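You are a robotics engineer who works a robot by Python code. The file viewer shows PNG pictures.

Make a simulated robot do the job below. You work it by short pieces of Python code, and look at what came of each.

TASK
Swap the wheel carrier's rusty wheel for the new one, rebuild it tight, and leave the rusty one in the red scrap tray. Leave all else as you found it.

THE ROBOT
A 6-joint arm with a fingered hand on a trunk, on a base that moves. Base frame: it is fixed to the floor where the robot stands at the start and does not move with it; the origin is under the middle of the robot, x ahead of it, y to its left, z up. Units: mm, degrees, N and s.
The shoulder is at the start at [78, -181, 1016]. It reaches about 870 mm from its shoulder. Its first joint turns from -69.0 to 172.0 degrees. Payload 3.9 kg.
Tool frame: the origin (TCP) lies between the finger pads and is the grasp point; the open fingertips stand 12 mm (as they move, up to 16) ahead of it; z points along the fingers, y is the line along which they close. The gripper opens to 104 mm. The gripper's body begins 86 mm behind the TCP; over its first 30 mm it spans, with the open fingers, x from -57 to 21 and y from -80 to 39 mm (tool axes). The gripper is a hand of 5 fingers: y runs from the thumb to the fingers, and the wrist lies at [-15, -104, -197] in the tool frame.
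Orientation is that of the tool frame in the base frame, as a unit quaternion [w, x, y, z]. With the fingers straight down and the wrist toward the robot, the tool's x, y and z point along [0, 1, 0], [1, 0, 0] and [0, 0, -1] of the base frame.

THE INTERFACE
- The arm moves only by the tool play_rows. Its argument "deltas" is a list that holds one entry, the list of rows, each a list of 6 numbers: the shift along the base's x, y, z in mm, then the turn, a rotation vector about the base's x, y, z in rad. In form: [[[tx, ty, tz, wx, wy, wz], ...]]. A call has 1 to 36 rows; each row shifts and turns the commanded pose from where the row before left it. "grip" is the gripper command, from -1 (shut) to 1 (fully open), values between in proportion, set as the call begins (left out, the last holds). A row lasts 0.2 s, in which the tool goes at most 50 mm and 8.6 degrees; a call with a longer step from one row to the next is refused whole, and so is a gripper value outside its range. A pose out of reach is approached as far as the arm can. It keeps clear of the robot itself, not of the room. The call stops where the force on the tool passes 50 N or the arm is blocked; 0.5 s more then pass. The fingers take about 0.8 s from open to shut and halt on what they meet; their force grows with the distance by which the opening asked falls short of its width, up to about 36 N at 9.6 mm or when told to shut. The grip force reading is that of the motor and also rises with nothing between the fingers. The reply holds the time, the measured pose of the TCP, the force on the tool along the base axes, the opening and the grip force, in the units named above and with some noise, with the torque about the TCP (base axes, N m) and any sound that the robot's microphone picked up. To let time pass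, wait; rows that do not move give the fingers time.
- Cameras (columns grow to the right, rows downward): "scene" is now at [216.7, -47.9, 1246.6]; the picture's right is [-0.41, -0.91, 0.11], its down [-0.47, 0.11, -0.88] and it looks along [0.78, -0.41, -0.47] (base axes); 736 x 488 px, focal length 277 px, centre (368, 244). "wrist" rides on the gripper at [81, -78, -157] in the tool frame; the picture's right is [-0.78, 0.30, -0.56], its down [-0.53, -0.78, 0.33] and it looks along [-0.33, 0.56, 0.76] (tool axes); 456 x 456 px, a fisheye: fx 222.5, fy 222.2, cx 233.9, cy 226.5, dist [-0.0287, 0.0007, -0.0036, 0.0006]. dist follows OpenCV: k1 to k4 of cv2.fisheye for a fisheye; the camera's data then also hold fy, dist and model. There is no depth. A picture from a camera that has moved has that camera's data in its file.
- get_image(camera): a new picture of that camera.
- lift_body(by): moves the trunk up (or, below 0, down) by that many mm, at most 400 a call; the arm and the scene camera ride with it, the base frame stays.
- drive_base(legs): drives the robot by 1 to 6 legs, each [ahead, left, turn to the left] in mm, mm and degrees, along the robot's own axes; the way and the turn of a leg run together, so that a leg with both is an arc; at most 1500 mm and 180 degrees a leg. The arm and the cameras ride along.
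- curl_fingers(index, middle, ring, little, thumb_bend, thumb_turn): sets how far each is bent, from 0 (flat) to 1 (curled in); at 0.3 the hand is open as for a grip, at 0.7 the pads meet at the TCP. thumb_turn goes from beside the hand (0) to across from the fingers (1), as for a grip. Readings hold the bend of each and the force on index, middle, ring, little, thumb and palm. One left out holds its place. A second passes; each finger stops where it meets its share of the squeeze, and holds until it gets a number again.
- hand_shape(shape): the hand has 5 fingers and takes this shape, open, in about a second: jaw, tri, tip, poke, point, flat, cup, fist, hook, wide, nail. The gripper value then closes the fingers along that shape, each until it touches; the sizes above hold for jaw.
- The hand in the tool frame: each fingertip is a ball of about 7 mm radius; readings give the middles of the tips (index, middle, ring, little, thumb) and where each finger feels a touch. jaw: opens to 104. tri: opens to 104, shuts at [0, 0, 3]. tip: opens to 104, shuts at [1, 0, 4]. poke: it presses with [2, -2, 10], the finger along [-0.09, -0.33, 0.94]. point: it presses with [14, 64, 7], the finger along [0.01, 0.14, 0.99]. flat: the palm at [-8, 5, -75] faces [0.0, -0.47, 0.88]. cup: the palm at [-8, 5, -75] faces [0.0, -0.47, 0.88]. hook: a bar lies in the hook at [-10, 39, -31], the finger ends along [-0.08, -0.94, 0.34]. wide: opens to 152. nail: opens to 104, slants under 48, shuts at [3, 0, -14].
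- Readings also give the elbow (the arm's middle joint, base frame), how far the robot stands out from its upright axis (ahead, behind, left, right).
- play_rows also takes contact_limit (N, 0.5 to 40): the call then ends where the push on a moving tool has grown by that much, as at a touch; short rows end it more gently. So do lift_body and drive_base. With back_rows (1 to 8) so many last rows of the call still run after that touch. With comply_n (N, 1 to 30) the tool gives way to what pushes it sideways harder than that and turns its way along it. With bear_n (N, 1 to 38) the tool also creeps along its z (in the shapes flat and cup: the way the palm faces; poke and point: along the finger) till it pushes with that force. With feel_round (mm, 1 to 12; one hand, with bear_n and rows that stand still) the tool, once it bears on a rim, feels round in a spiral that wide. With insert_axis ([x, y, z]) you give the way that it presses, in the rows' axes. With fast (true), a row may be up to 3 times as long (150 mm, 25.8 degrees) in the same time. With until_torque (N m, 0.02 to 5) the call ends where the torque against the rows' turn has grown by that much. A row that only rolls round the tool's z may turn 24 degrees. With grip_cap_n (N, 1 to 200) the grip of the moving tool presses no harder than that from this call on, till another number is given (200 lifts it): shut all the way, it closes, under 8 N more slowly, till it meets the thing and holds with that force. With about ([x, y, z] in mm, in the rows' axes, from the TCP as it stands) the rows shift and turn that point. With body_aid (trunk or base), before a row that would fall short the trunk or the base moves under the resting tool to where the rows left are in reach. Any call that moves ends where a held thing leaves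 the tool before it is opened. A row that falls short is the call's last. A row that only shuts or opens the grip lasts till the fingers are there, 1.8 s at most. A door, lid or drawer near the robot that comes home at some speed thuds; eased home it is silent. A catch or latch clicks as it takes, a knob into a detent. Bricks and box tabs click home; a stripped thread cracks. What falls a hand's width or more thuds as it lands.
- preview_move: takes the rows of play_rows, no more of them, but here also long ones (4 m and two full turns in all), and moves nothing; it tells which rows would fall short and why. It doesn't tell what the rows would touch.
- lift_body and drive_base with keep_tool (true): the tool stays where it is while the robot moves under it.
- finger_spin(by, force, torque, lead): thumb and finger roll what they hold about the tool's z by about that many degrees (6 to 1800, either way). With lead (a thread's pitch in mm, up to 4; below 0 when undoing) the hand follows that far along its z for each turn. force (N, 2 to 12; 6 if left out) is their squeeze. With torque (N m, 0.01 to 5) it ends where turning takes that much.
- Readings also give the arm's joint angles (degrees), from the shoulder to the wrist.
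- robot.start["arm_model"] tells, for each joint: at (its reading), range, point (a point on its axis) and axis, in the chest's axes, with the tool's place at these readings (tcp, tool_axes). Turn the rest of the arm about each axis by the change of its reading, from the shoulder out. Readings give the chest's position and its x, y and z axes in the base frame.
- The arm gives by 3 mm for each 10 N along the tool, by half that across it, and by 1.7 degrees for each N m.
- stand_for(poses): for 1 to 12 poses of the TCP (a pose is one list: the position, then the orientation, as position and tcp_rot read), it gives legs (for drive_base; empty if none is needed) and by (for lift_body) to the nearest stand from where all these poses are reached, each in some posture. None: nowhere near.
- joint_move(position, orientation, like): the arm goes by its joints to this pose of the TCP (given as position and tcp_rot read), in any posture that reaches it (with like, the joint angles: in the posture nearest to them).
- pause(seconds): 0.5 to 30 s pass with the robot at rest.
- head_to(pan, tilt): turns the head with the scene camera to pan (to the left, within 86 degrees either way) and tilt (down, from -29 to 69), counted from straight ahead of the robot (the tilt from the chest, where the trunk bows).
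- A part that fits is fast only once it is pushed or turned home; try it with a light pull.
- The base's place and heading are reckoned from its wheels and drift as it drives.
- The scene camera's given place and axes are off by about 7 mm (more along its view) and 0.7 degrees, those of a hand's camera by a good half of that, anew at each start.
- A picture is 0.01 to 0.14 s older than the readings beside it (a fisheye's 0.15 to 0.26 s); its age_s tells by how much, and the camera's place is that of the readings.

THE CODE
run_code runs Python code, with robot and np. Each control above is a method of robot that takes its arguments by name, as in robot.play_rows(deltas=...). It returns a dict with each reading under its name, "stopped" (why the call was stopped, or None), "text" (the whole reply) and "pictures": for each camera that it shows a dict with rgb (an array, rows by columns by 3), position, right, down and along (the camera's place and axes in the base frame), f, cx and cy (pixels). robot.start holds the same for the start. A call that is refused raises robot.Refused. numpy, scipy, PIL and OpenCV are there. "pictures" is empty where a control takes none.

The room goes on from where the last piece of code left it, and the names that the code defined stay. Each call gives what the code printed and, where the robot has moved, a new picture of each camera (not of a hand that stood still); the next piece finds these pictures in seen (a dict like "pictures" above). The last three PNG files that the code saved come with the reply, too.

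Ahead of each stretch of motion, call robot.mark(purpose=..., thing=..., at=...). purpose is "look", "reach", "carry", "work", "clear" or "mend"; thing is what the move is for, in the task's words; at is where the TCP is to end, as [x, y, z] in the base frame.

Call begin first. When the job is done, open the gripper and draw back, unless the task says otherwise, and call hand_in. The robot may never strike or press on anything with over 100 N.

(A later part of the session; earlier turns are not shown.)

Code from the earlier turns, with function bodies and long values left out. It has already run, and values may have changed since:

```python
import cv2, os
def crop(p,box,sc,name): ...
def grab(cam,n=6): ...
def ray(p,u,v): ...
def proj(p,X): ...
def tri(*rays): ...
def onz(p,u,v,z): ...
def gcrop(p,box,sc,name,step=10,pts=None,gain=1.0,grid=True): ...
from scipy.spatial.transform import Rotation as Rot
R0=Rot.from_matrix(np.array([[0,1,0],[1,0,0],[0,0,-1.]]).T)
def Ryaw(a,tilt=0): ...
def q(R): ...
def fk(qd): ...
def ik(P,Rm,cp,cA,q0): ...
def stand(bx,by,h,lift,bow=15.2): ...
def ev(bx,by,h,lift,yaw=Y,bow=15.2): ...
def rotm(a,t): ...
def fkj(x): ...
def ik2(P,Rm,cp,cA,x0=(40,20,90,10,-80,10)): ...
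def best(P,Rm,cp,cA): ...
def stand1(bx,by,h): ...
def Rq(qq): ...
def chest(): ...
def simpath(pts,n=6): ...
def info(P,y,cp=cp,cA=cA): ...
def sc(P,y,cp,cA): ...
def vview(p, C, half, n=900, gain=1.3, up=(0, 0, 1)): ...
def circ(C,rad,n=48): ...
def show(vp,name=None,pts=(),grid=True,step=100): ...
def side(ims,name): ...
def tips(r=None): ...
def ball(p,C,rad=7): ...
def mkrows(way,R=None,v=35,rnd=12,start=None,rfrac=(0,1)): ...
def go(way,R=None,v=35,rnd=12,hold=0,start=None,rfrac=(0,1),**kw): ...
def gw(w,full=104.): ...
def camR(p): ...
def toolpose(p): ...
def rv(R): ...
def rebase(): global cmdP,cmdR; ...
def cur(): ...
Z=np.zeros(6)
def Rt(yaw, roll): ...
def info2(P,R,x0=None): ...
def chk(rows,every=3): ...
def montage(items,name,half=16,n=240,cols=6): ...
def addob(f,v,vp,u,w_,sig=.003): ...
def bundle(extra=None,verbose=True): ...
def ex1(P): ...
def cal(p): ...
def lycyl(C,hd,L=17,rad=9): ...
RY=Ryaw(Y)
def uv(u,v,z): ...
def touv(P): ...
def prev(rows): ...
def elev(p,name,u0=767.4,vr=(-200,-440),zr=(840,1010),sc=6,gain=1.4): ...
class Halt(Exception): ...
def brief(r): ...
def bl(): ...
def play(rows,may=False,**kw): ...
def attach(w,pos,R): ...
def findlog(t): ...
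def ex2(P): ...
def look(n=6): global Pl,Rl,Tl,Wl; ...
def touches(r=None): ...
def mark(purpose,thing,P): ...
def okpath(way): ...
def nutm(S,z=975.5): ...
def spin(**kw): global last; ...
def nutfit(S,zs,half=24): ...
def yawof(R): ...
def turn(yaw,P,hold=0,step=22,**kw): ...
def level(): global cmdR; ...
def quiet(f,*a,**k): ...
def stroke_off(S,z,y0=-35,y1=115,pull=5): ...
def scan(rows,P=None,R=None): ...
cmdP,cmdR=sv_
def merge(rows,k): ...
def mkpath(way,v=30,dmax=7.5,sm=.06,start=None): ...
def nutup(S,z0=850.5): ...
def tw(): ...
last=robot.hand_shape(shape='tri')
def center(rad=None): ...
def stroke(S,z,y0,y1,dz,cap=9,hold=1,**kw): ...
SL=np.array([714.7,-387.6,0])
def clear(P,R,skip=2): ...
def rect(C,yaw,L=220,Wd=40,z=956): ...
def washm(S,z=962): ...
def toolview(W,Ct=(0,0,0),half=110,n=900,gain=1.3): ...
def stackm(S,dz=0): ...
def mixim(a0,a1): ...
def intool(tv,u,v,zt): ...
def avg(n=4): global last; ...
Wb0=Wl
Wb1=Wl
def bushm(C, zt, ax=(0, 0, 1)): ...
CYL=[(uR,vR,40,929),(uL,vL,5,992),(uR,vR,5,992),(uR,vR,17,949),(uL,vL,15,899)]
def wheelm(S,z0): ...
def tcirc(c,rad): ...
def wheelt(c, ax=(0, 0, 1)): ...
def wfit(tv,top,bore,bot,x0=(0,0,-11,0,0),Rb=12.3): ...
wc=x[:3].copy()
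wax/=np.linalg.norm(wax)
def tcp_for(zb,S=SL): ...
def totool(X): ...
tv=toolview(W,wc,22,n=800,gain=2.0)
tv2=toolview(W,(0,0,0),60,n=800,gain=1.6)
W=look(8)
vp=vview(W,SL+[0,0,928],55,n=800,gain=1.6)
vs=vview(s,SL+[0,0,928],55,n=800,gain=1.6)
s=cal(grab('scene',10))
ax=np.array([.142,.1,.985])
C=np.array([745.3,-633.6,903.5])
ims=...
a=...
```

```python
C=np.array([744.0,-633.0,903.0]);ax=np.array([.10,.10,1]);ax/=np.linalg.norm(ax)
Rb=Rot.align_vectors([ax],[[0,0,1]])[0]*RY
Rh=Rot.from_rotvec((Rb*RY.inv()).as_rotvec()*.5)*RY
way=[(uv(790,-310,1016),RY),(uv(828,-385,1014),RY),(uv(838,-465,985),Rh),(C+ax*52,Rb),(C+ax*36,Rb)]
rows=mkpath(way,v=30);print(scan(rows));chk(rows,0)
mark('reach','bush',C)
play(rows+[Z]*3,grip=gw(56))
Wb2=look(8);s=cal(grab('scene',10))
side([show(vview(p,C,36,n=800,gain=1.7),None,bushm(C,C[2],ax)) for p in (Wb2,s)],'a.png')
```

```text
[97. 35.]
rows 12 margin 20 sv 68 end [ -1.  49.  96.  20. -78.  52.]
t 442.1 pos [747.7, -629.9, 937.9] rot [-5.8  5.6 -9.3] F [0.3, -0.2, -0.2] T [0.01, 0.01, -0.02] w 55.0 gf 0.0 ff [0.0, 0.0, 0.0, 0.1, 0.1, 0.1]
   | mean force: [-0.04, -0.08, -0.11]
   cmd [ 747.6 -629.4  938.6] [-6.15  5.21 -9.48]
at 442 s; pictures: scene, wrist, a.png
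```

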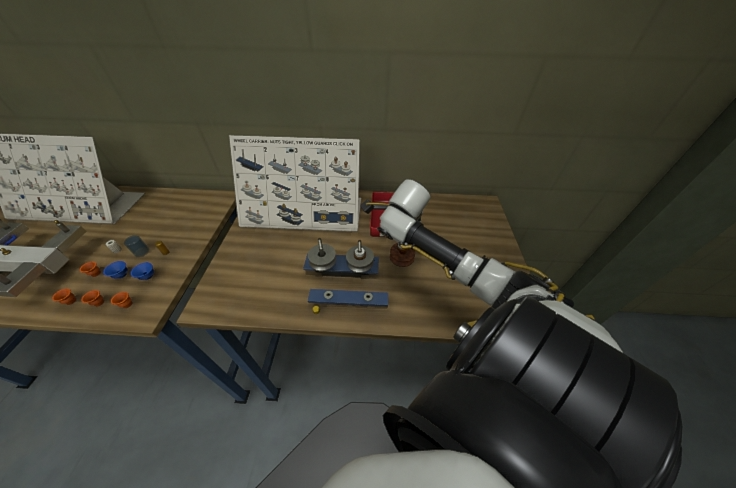

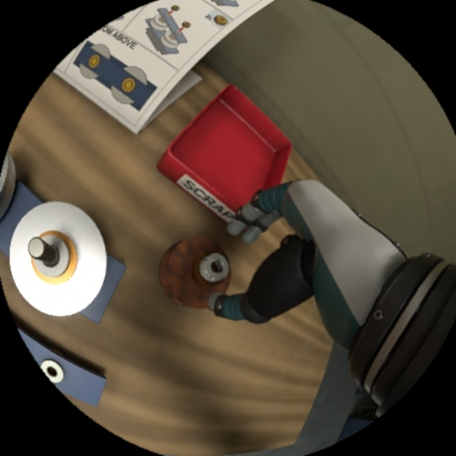

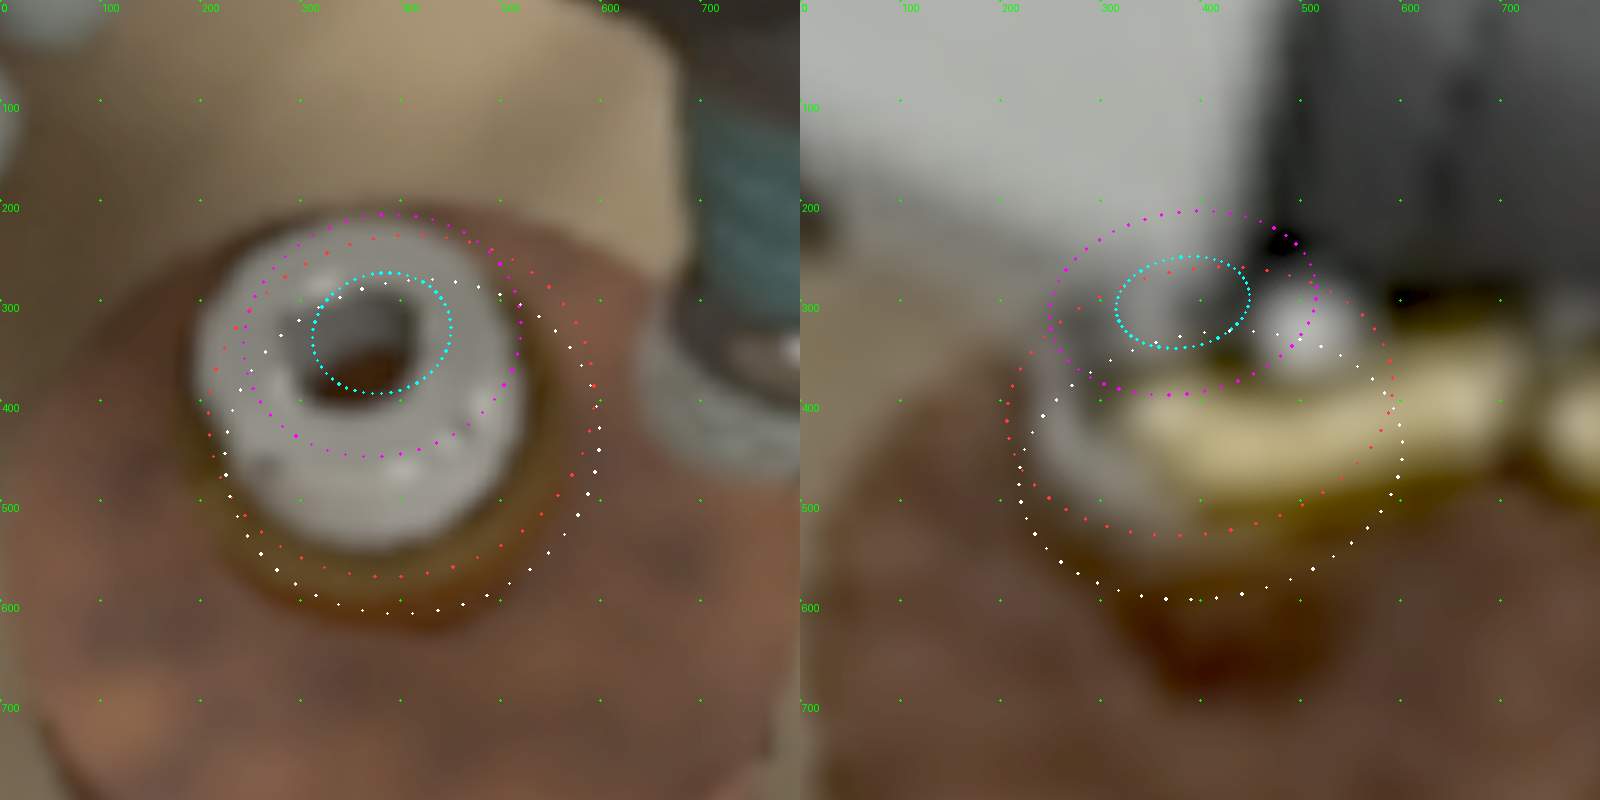

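```python
C=np.array([745.,-631.5,903.0])
vs=[vview(p,C,30,n=600,gain=2.0) for p in (Wb0,Wb1,Wb2)]
for v in vs:
    im=v['rgb'].astype(float);bl_=cv2.GaussianBlur(im,(0,0),10);v['rgb']=np.clip((im+1.0*(im-bl_)-60)*1.5,0,255).astype(np.uint8)
side([show(v,None,step=50) for v in vs],'a.png')
for p in (Wb0,Wb1,Wb2):print(p['position'].round(0),np.degrees(np.arctan2(np.linalg.norm((C-p['position'])[:2]),(p['position']-C)[2])).round(1))
```

```text
[ 677. -546. 1026.] 41.9
[ 677. -547. 1095.] 29.4
[ 699. -524. 1091.] 31.8
at 442 s; pictures: a.png
```

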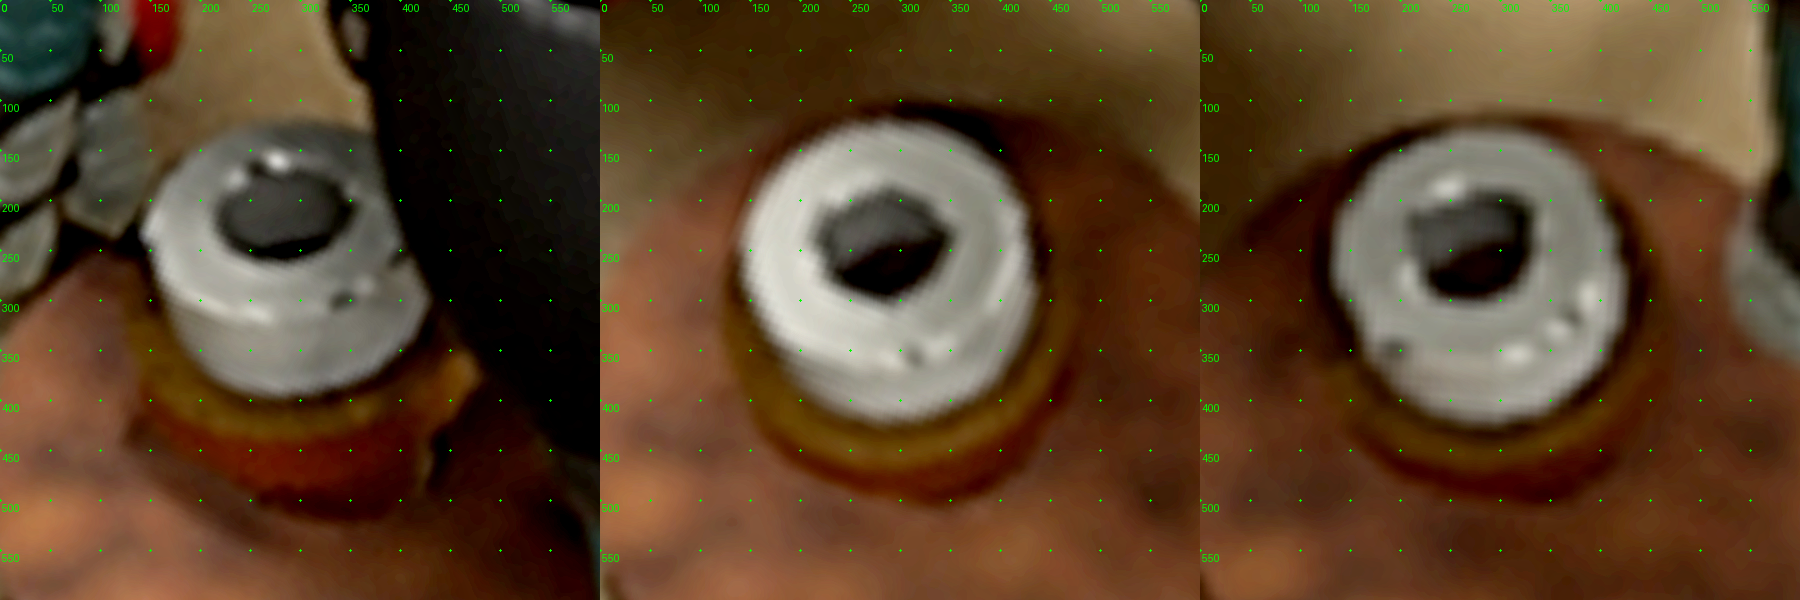

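```python
for v,p in zip(vs,((285,212),(282,243),(270,243))): print(onz(v,*p,915.3).round(1),onz(v,*p,912).round(1))
def bushm(C,zt,ax=(0,0,1)):
    ax=np.array(ax,float);ax/=np.linalg.norm(ax);Rr=Rot.align_vectors([ax],[[0,0,1]])[0];C=np.array([C[0],C[1],zt])
    return [C+Rr.apply(circ([0,0,h],rad)) for h,rad in((12,13),(12,6),(0,17.5),(-8,17.5),(0,13))]
ims=[]
for v,p in zip(vs,((285,212),(282,243),(270,243))):
    T=onz(v,*p,915.3);ax=np.array([.14,.09,1]);ax/=np.linalg.norm(ax);Cc=T-12*ax
    ims.append(show(v,None,bushm(Cc,Cc[2],ax),grid=False))
side(ims,'a.png');print(Cc,Pl,cmdP)
```

```text
[ 746.1 -630.7  915.3] [ 748.2 -633.3  912. ]
[ 745.8 -629.9  915.3] [ 747.1 -631.4  912. ]
[ 747.1 -629.2  915.3] [ 748.  -631.2  912. ]
[ 745.40996438 -630.26339591  903.46282501] [ 747.7 -629.9  937.9] [ 747.56453115 -629.43546885  938.64531155]
at 442 s; pictures: a.png
```

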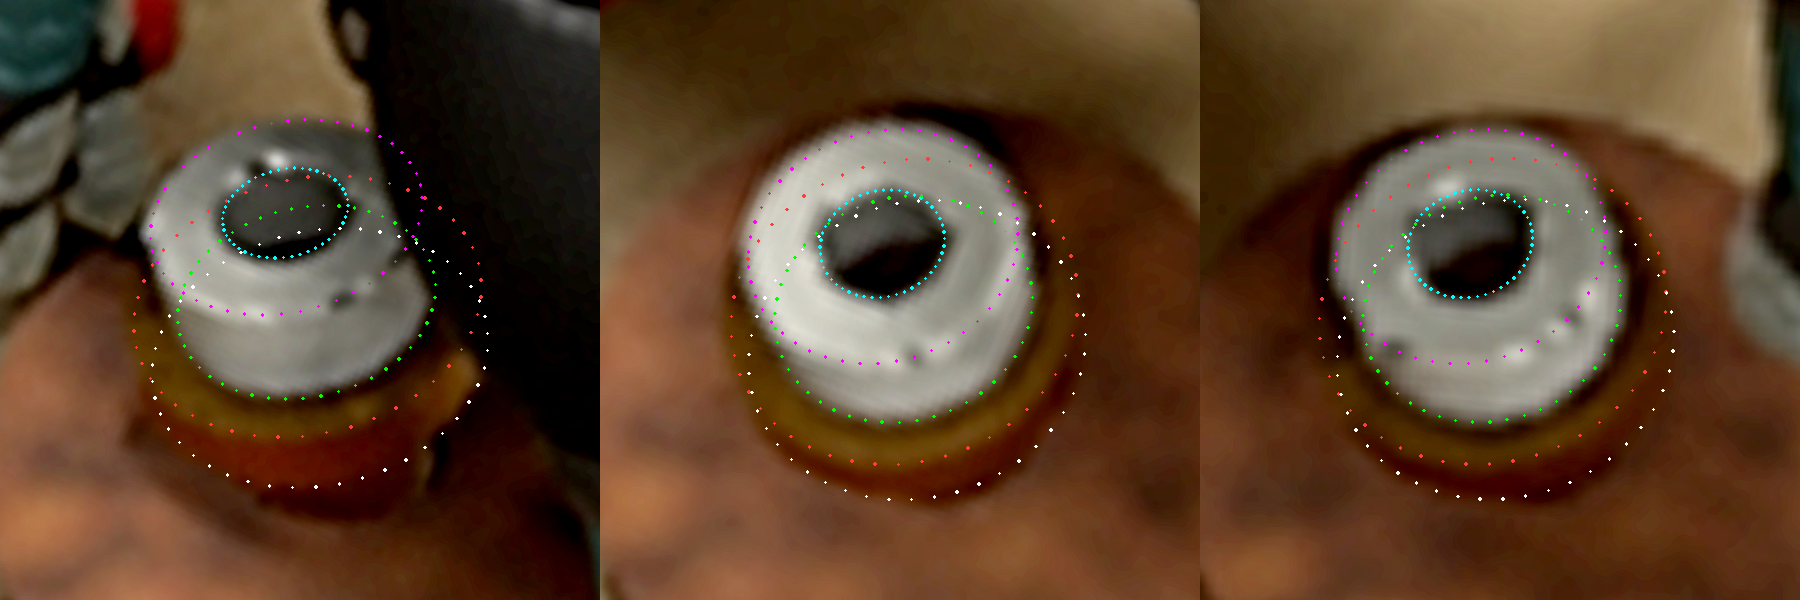

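```python
C=np.array([745.4,-629.9,903.5]);Rb=Rot.align_vectors([ax],[[0,0,1]])[0]*RY
go([C+ax*16,C+ax*0.0],Rb,v=12,hold=2,rfrac=(0,.6))
Wb3=look(6);tv0=toolview(Wb3,(0,0,0),45,n=750,gain=1.7)
print(last['fingertips'])
def busht(c,a=(0,0,1)):
    a=np.array(a,float);a/=np.linalg.norm(a);Rr=Rot.align_vectors([a],[[0,0,1]])[0]
    return [R0.apply(np.array(c,float)+Rr.apply(circ([0,0,h],rad))) for h,rad in((-12,13),(-12,6),(0,17.5),(8,17.5),(0,13),(36,11))]
show(tv0,'a.png',busht((0,0,0)))
```

```text
t 443.6 pos [744.5, -629.4, 903.4] rot [-5.5  8.  -9. ] F [0.3, 0.4, -0.5] T [0.01, 0.0, 0.02] w 55.0 gf 0.0 ff [0.0, 0.0, 0.0, 0.0, 0.1, 0.0]
   | mean force: [0.41, 0.17, -0.01]
   cmd [ 745.4 -629.9  903.5] [-5.76  7.51 -9.48]
[[8.5, 35.1, 3.9], [-9.1, 35.4, 3.9], [-25.1, -6.8, -55.1], [-35.8, -8.0, -61.6], [0.3, -36.2, 3.0]]
at 444 s; pictures: scene, wrist, a.png
```

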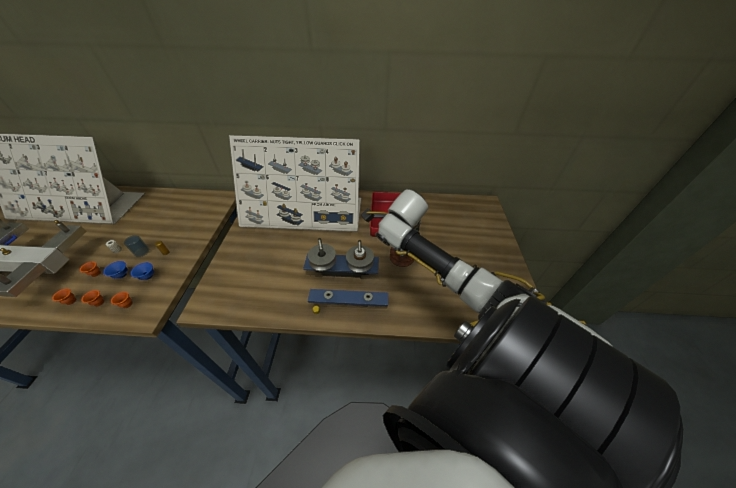

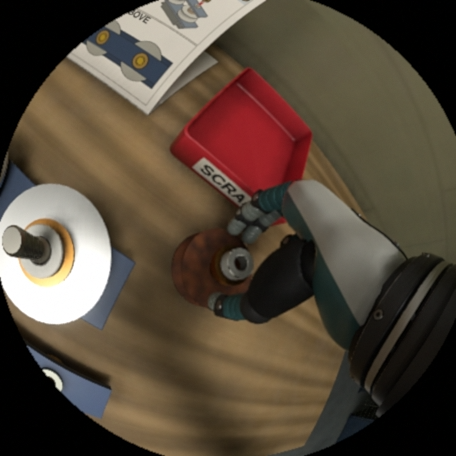

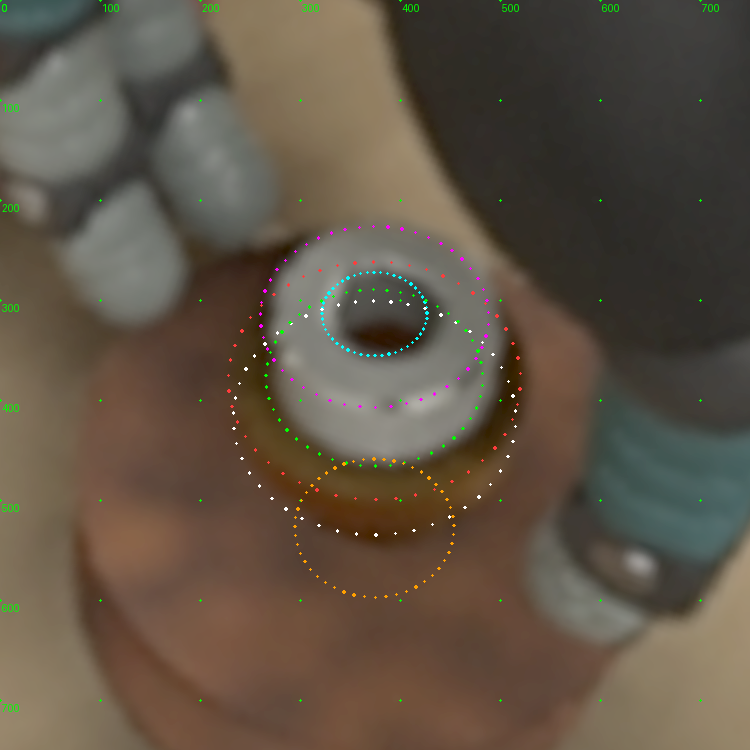

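```python
play([Z],grip=-1,grip_cap_n=11)
print(center(),last['fingertips'])
Wb4=look(6);tv1=toolview(Wb4,(0,0,0),45,n=750,gain=1.7)
side([show(tv1,None,busht((0,0,0))),mixim(tv0,tv1)],'a.png')
```

```text
t 445.1 pos [744.8, -629.3, 903.7] rot [-5.5  8.  -9. ] F [0.5, 0.0, 0.3] T [0.0, -0.02, 0.0] w 26.3 gf 7.9 ff [1.1, 2.7, 0.0, 0.0, 3.2, 0.0]
   | mean force: [0.32, -0.18, 0.14]
   | touch: [[5.1, 14.1, 4.8], [-7.5, 14.2, 5.1], -, -, [0.0, -19.2, 3.5]]
   cmd [ 745.4 -629.9  903.5] [-5.76  7.51 -9.48]
(array([-1.3, -2. ]), 17.3, array([ 742. , -630.7,  899.7])) [[9.0, 18.7, 4.6], [-8.4, 21.4, 3.8], [-25.1, -6.8, -55.1], [-35.8, -8.0, -61.6], [-0.2, -24.7, 3.9]]
at 445 s; pictures: scene, wrist, a.png
```

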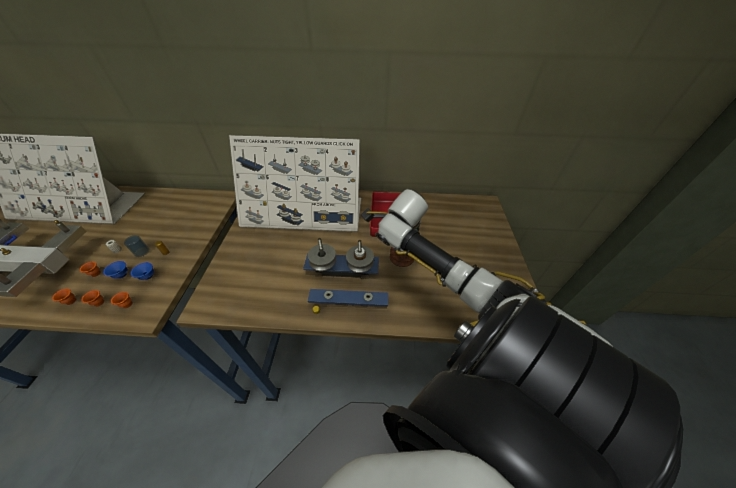

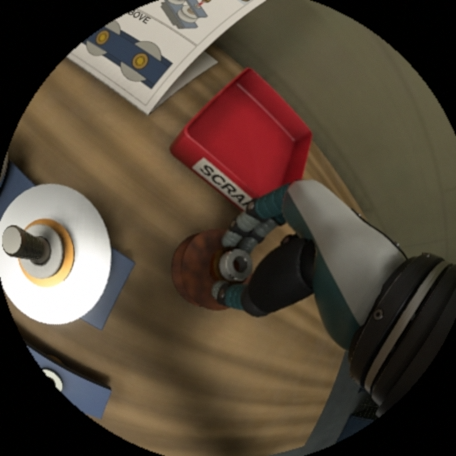

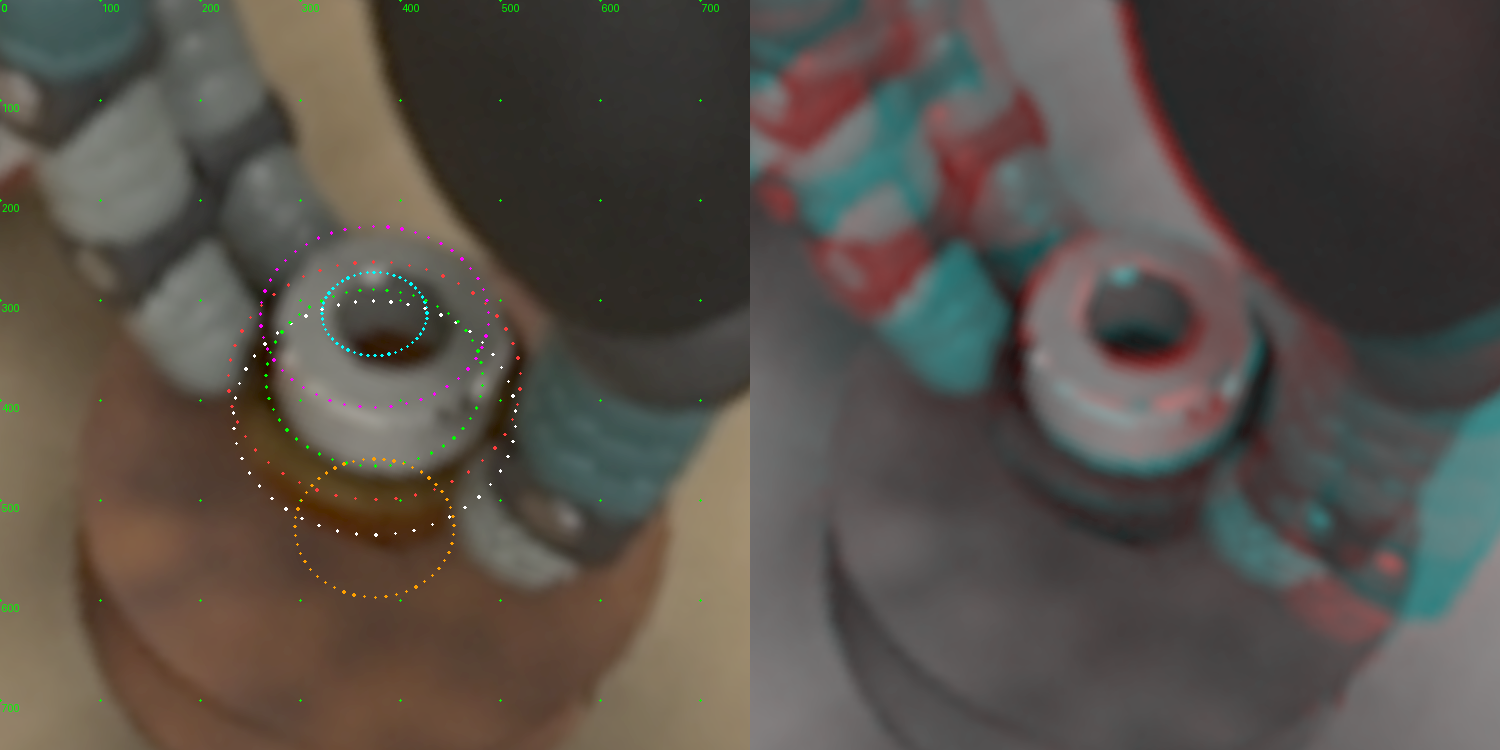

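```python
play([Z,Z])
mark('carry','bush',SL+[0,0,936])
rows=mkrows([C+ax*22],None,v=7)
play(rows)
go([np.array([747,-622,946.])],RY,v=12,hold=3)
Wb5=look(8);tv2=toolview(Wb5,(0,0,0),45,n=750,gain=1.7)
s=cal(grab('scene',10))
side([show(tv2,None,busht((0,-1.5,0))),show(vview(s,[742,-636,900],60,n=750,gain=1.6))],'a.png');print(center())
```

```text
t 446.0 pos [744.6, -629.4, 903.3] rot [-5.5  8.  -9. ] F [0.7, 0.5, 0.1] T [-0.01, -0.01, 0.0] w 26.3 gf 9.6 ff [3.6, 6.3, 0.0, 0.1, 9.3, 0.0]
   | mean force: [0.52, -0.01, -0.17]
   | touch: [[6.4, 13.8, 4.1], [-8.6, 15.8, 4.9], -, -, [0.5, -19.4, 3.3]]
   cmd [ 745.4 -629.9  903.5] [-5.76  7.51 -9.48]
t 447.5 pos [748.7, -627.2, 924.9] rot [-5.4  8.  -9. ] F [-0.6, -0.1, -1.2] T [0.02, -0.03, 0.02] w 26.3 gf 10.7 ff [4.3, 6.6, 0.0, 0.0, 10.5, 0.0]
   | touch: [[6.3, 13.6, 4.3], [-7.8, 15.6, 5.6], -, -, [0.4, -18.4, 3.2]]
   cmd [ 748.4 -627.9  925.2] [-5.76  7.51 -9.48]
t 449.0 pos [746.8, -621.8, 945.2] rot [ 0.3  0.5 -9.7] F [0.6, 0.0, -1.8] T [0.02, 0.0, 0.01] w 26.3 gf 10.8 ff [4.2, 6.4, 0.1, 0.1, 10.3, 0.0]
   | mean force: [0.19, 0.11, -1.05]
   | touch: [[6.7, 14.6, 4.1], [-8.7, 16.1, 5.4], -, -, [-0.3, -17.4, 3.4]]
   cmd [ 747. -622.  946.] [ 0.  -0.  -9.5]
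(array([-2.5, -0.2]), 17.4, array([ 746.2, -624.2,  940.9]))
at 449 s; pictures: scene, wrist, a.png
```

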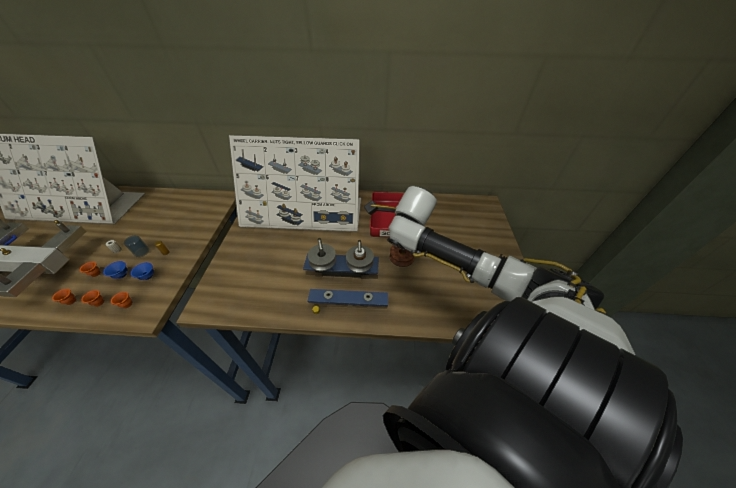

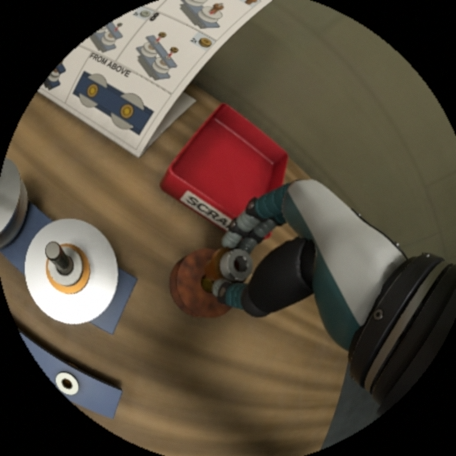

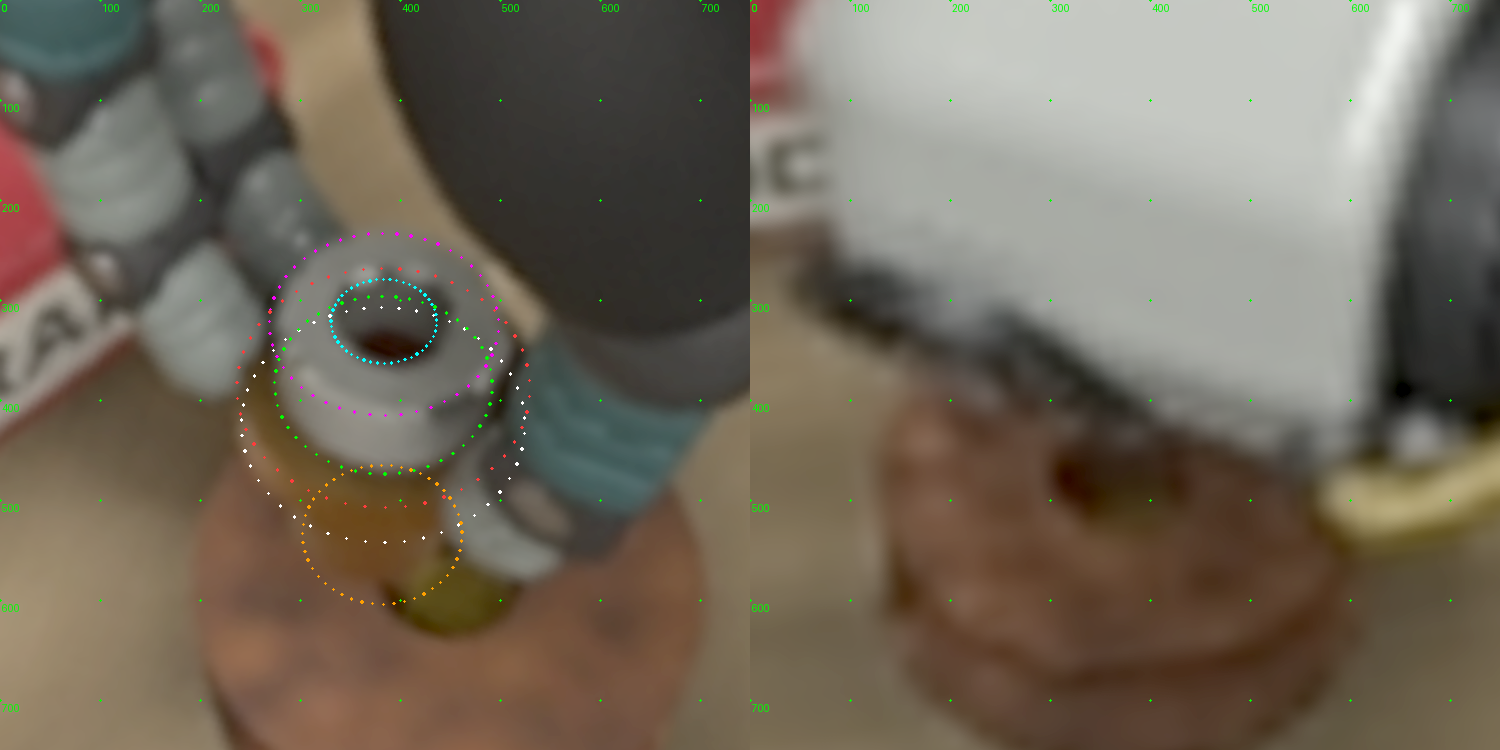

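```python
way=[(uv(836,-455,992),RY),(uv(820,-380,1030),RY),(uv(782,-295,1042),RY),(SL+[0,0,1036],RY)]
rows=mkpath(way,v=20);print(scan(rows));chk(rows,0)
play(rows+[Z]*3)
Wb6=look(10);tv3=toolview(Wb6,(0,0,15),45,n=900,gain=1.8)
s=cal(grab('scene',10))
side([show(tv3,None,busht((0,-1.5,0))+[totool(circ(SL+[0,0,991],4.5))]),show(vview(s,SL+[0,0,1005],45,n=900,gain=1.8),None,[circ(SL+[0,0,991],4.5),circ(Pl+[0,0,-36],11)])],'a.png');print(center())
```

```text
[111.  45.]
rows 16 margin 16 sv 62 end [ 28.   7.  97. -20. -98.  38.]
t 453.6 pos [714.8, -388.1, 1037.4] rot [ 0.3  0.5 -9.7] F [1.0, -0.3, -0.8] T [-0.01, -0.02, -0.01] w 24.3 gf 10.8 ff [4.0, 6.8, 0.0, 0.1, 10.9, 0.0]
   | mean force: [0.03, -0.14, -1.03]
   | touch: [[6.6, 13.5, 3.4], [-8.6, 16.1, 5.4], -, -, [1.5, -17.5, 4.6]]
   cmd [ 714.7 -387.6 1036. ] [-0.   0.  -9.5]
(array([-3.7, -0.7]), 17.5, array([ 713.4, -391.6, 1032.9]))
at 454 s; pictures: scene, wrist, a.png
```

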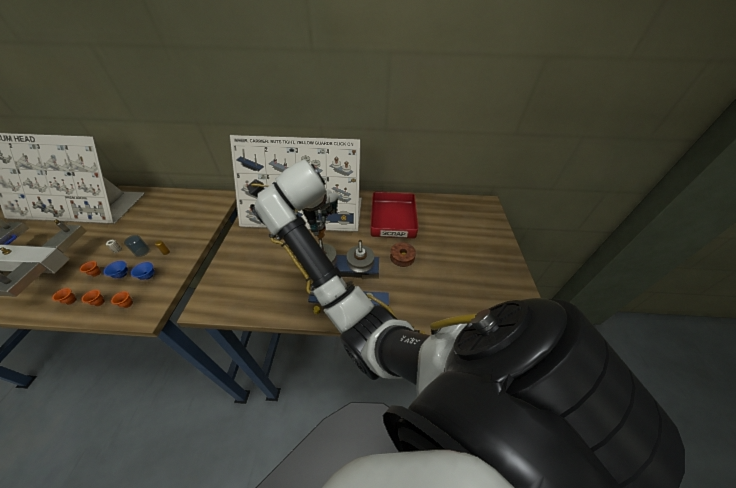

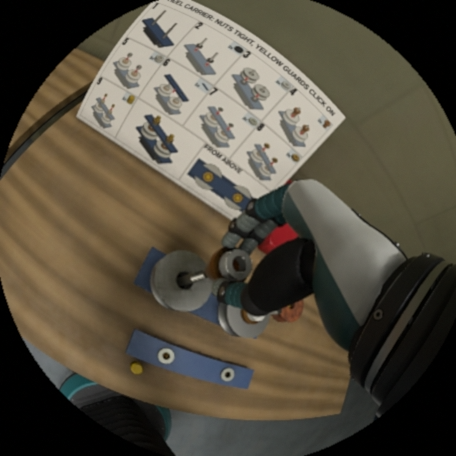

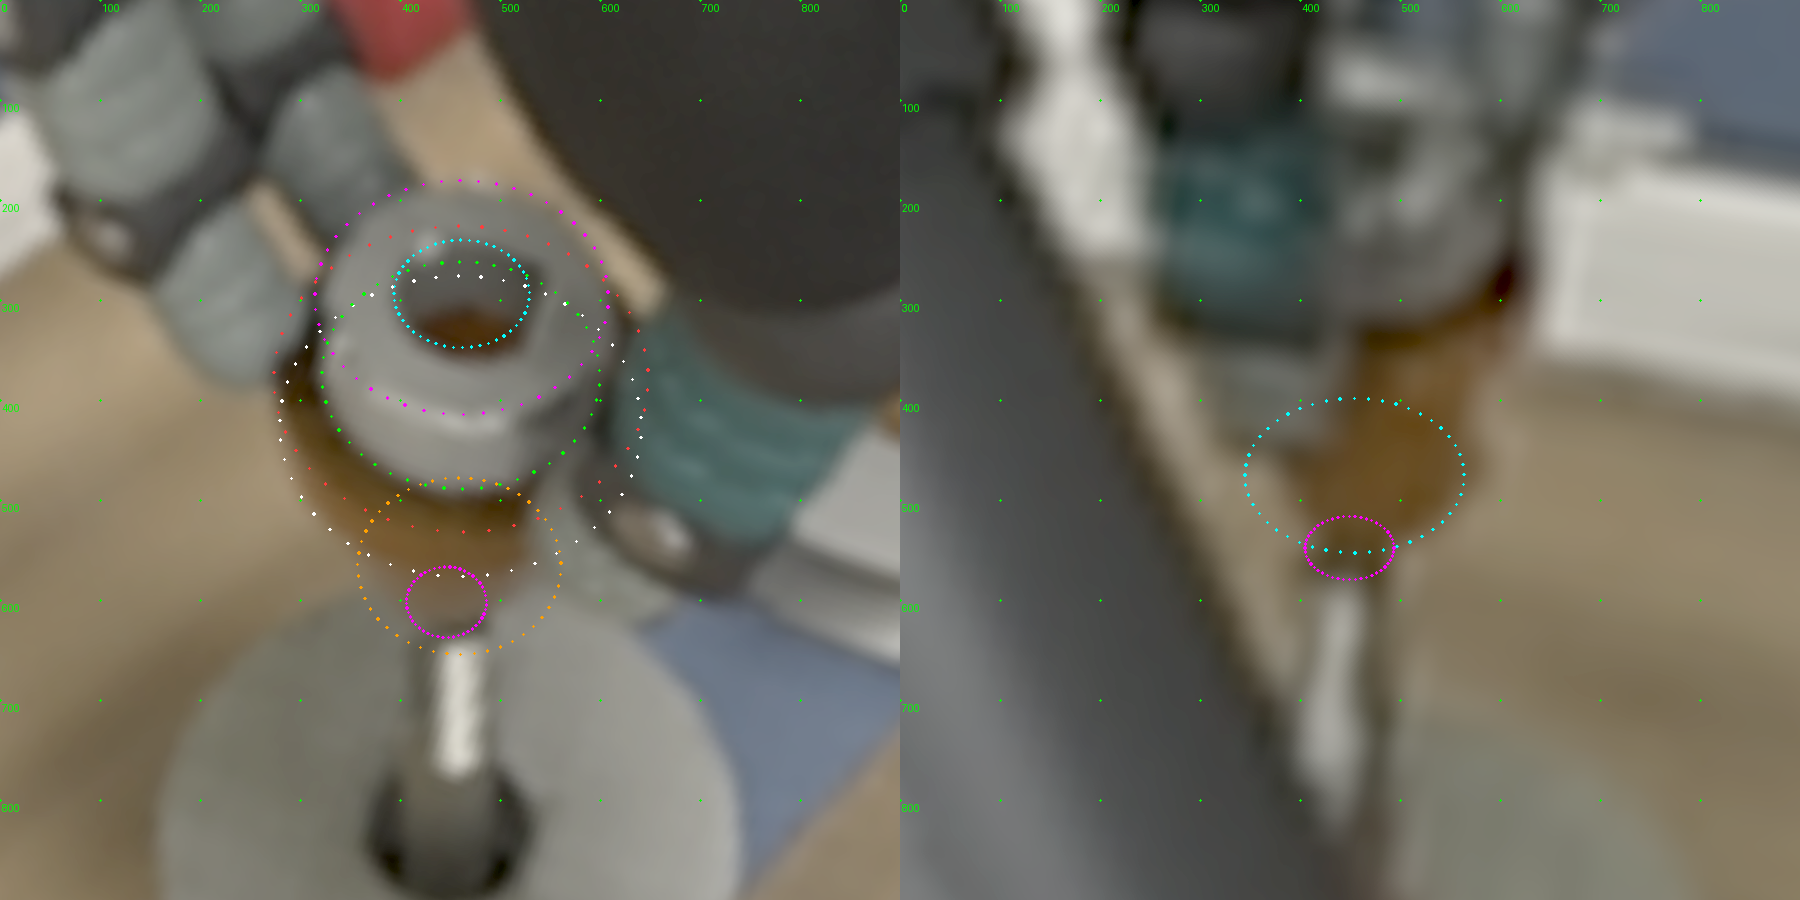

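```python
Wb6=look(16);s6=cal(grab('scene',20))
Cv=SL+[0,0,1012]
v1=vview(Wb6,Cv,36,n=720,gain=1.8);v2=vview(s6,Cv,36,n=720,gain=1.8)
def enh(v,k=1.2,sg=14):
    o=dict(v);im=v['rgb'].astype(float);b=cv2.GaussianBlur(im,(0,0),sg);im=im+k*(im-b);o['rgb']=np.clip((im-50)*1.7,0,255).astype(np.uint8);return o
def orange(v,g=5):
    o=dict(v);im=v['rgb'].astype(float);x=(im[...,0]-im[...,2])/(im.sum(2)+1)*3;o['rgb']=np.repeat(np.clip(x*255*1.1,0,255)[...,None],3,2).astype(np.uint8);return o
side([show(enh(v1),step=50),show(enh(v2),step=50)],'a.png');side([show(orange(v1),step=50),show(orange(v2),step=50)],'b.png')
print(v1['right'],v1['along'],v2['right'],v2['along'],Pl)
```

```text
[-0.82215962 -0.56925703  0.        ] [ 0.29336714 -0.42370073 -0.85697924] [ 0.1284212  -0.99171972  0.        ] [ 0.71106827  0.09207867 -0.69706774] [ 714.8 -388.1 1037.4]
at 454 s; pictures: a.png, b.png
```

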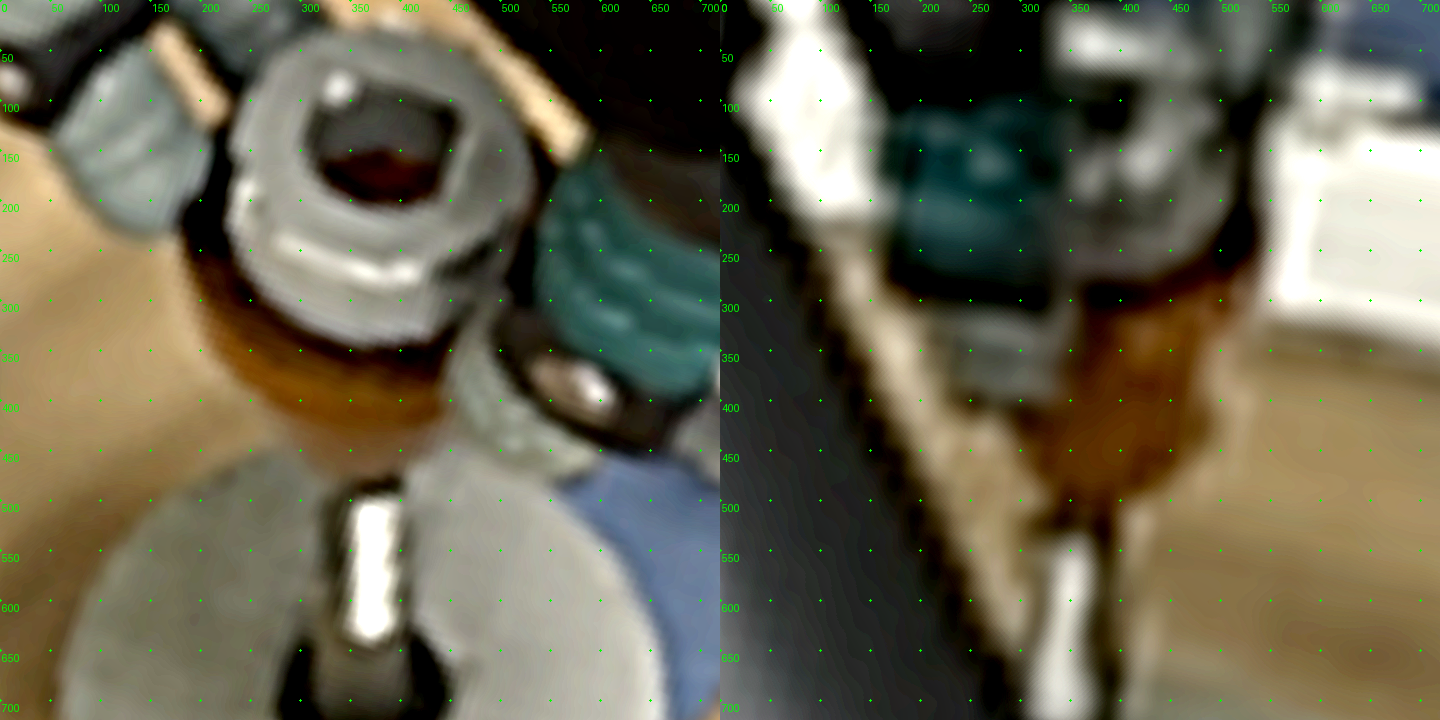

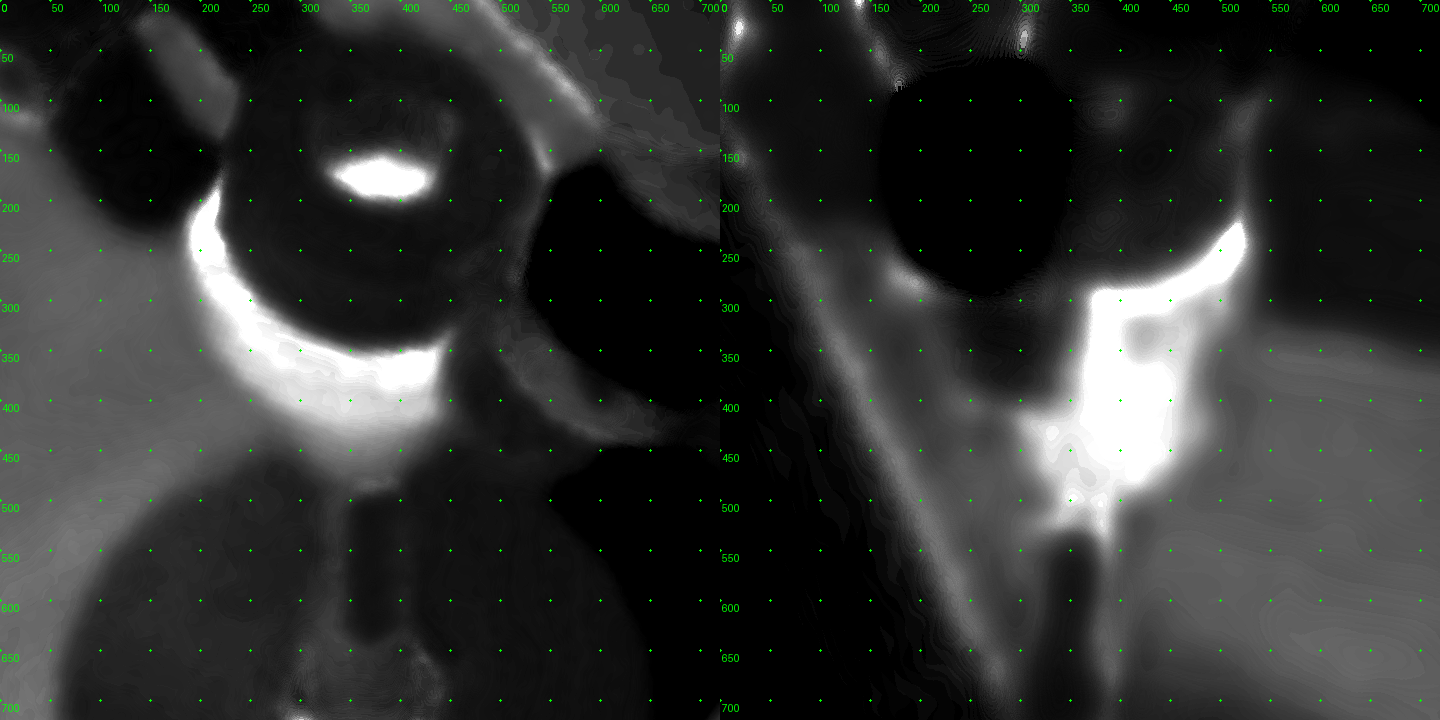

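```python
print('top',onz(v1,383,143,1049.4).round(1),onz(v1,383,143,1048).round(1))
def bushw(T,B,rs=10,L=48):
    T=np.array(T,float);B=np.array(B,float);a=(T-B)/np.linalg.norm(T-B);Rr=Rot.align_vectors([a],[[0,0,1]])[0]
    return [T+Rr.apply(circ([0,0,h],rad)) for h,rad in((0,13.3),(-12,13.3),(-12,17.5),(-20,17.5),(-L,rs))]
T=onz(v1,383,143,1049.0)
ims=[];ims2=[]
for d in ((0,0),(3,-0.6)):
    B=T+[d[0],d[1],-48]
    ims.append(show(enh(v1),None,bushw(T,B)+[circ(SL+[0,0,991],4.5)],grid=False));ims2.append(show(enh(v2),None,bushw(T+[0,1,0],B+[0,1,0])+[circ(SL+[0,1,991],4.5)],grid=False))
side(ims,'a.png');side(ims2,'b.png')
```

```text
top [ 712.4 -387.8 1049.4] [ 713.  -388.7 1048. ]
at 454 s; pictures: a.png, b.png
```

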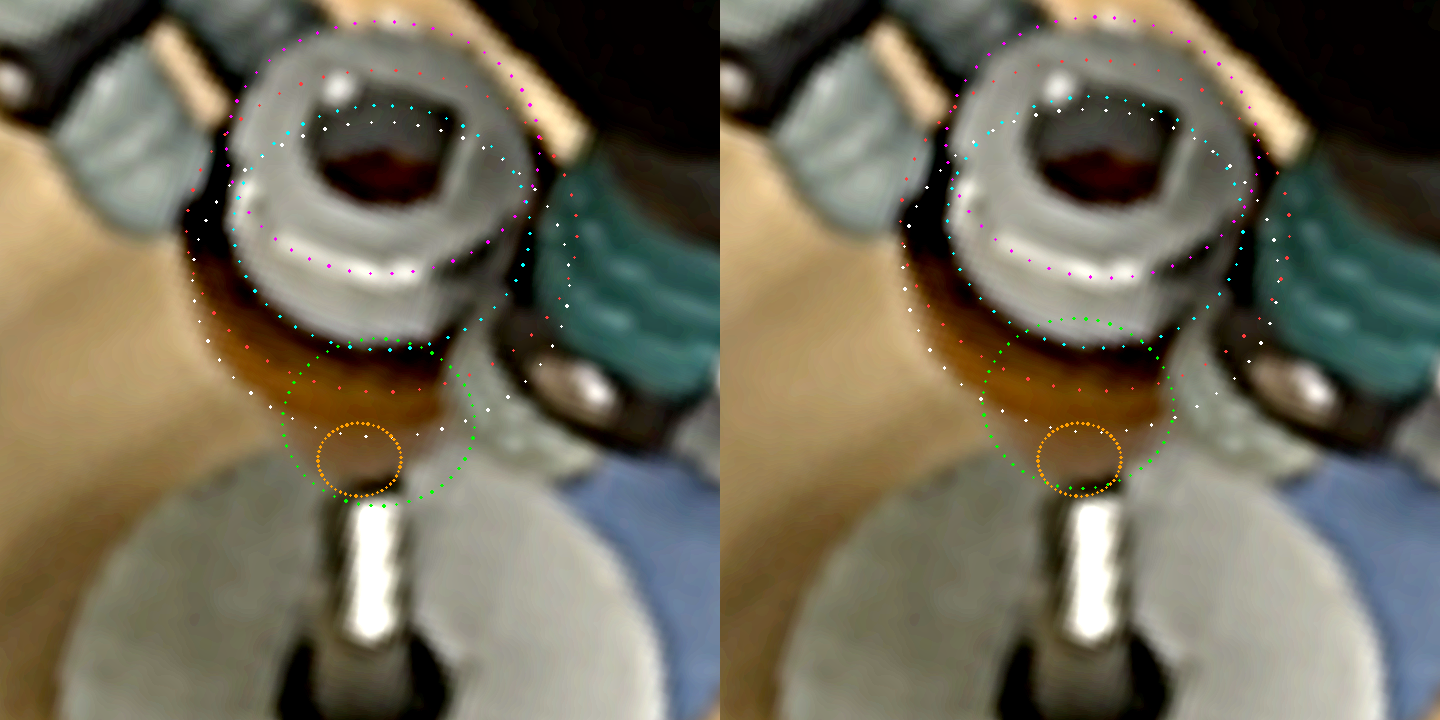

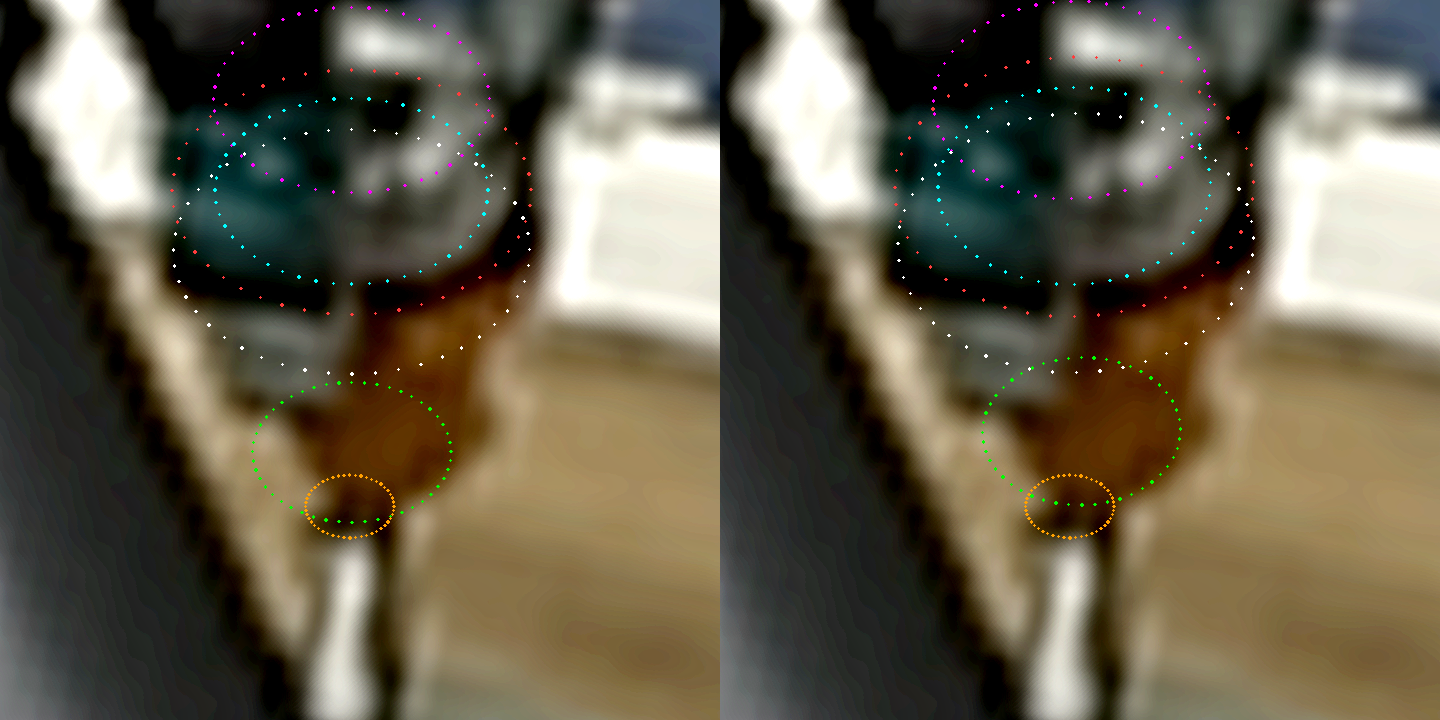

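```python
dn=np.array([3.3,-1.5,-48.]);dn/=np.linalg.norm(dn)
Rbu=Rot.align_vectors([[0,0,-1]],[dn])[0]*RY
go([cmdP+[-0.7,2.6,-3]],Rbu,v=2,hold=3)
def look2(Cv,half=36,n=12):
    global v1,v2,s6
    W=look(n);s6=cal(grab('scene',n+6));v1=vview(W,Cv,half,n=720,gain=1.8);v2=vview(s6,Cv,half,n=720,gain=1.8);return v1,v2
look2(SL+[0,0,1008])
side([show(enh(v1),None,[circ(SL+[0,0,991],4.5),circ(SL+[0,0,995],10),circ(SL+[0,0,1043],13.3)],step=50),show(enh(v2),None,[circ(SL+[0,1,991],4.5),circ(SL+[0,1,995],10),circ(SL+[0,1,1043],13.3)],step=50)],'a.png');side([show(orange(v1),step=50),show(orange(v2),step=50)],'b.png')
```

```text
t 455.1 pos [712.8, -385.4, 1033.0] rot [ 1.8  4.4 -9.6] F [-0.5, 0.3, -1.5] T [0.02, -0.02, -0.04] w 25.6 gf 11.1 ff [4.0, 7.2, 0.0, 0.0, 11.1, 0.1]
   | mean force: [0.04, 0.18, -1.39]
   | touch: [[6.5, 14.1, 4.2], [-9.1, 16.5, 5.1], -, -, [0.0, -18.1, 3.9]]
   cmd [ 714. -385. 1033.] [ 1.46  4.07 -9.5 ]
at 455 s; pictures: scene, wrist, a.png, b.png
```

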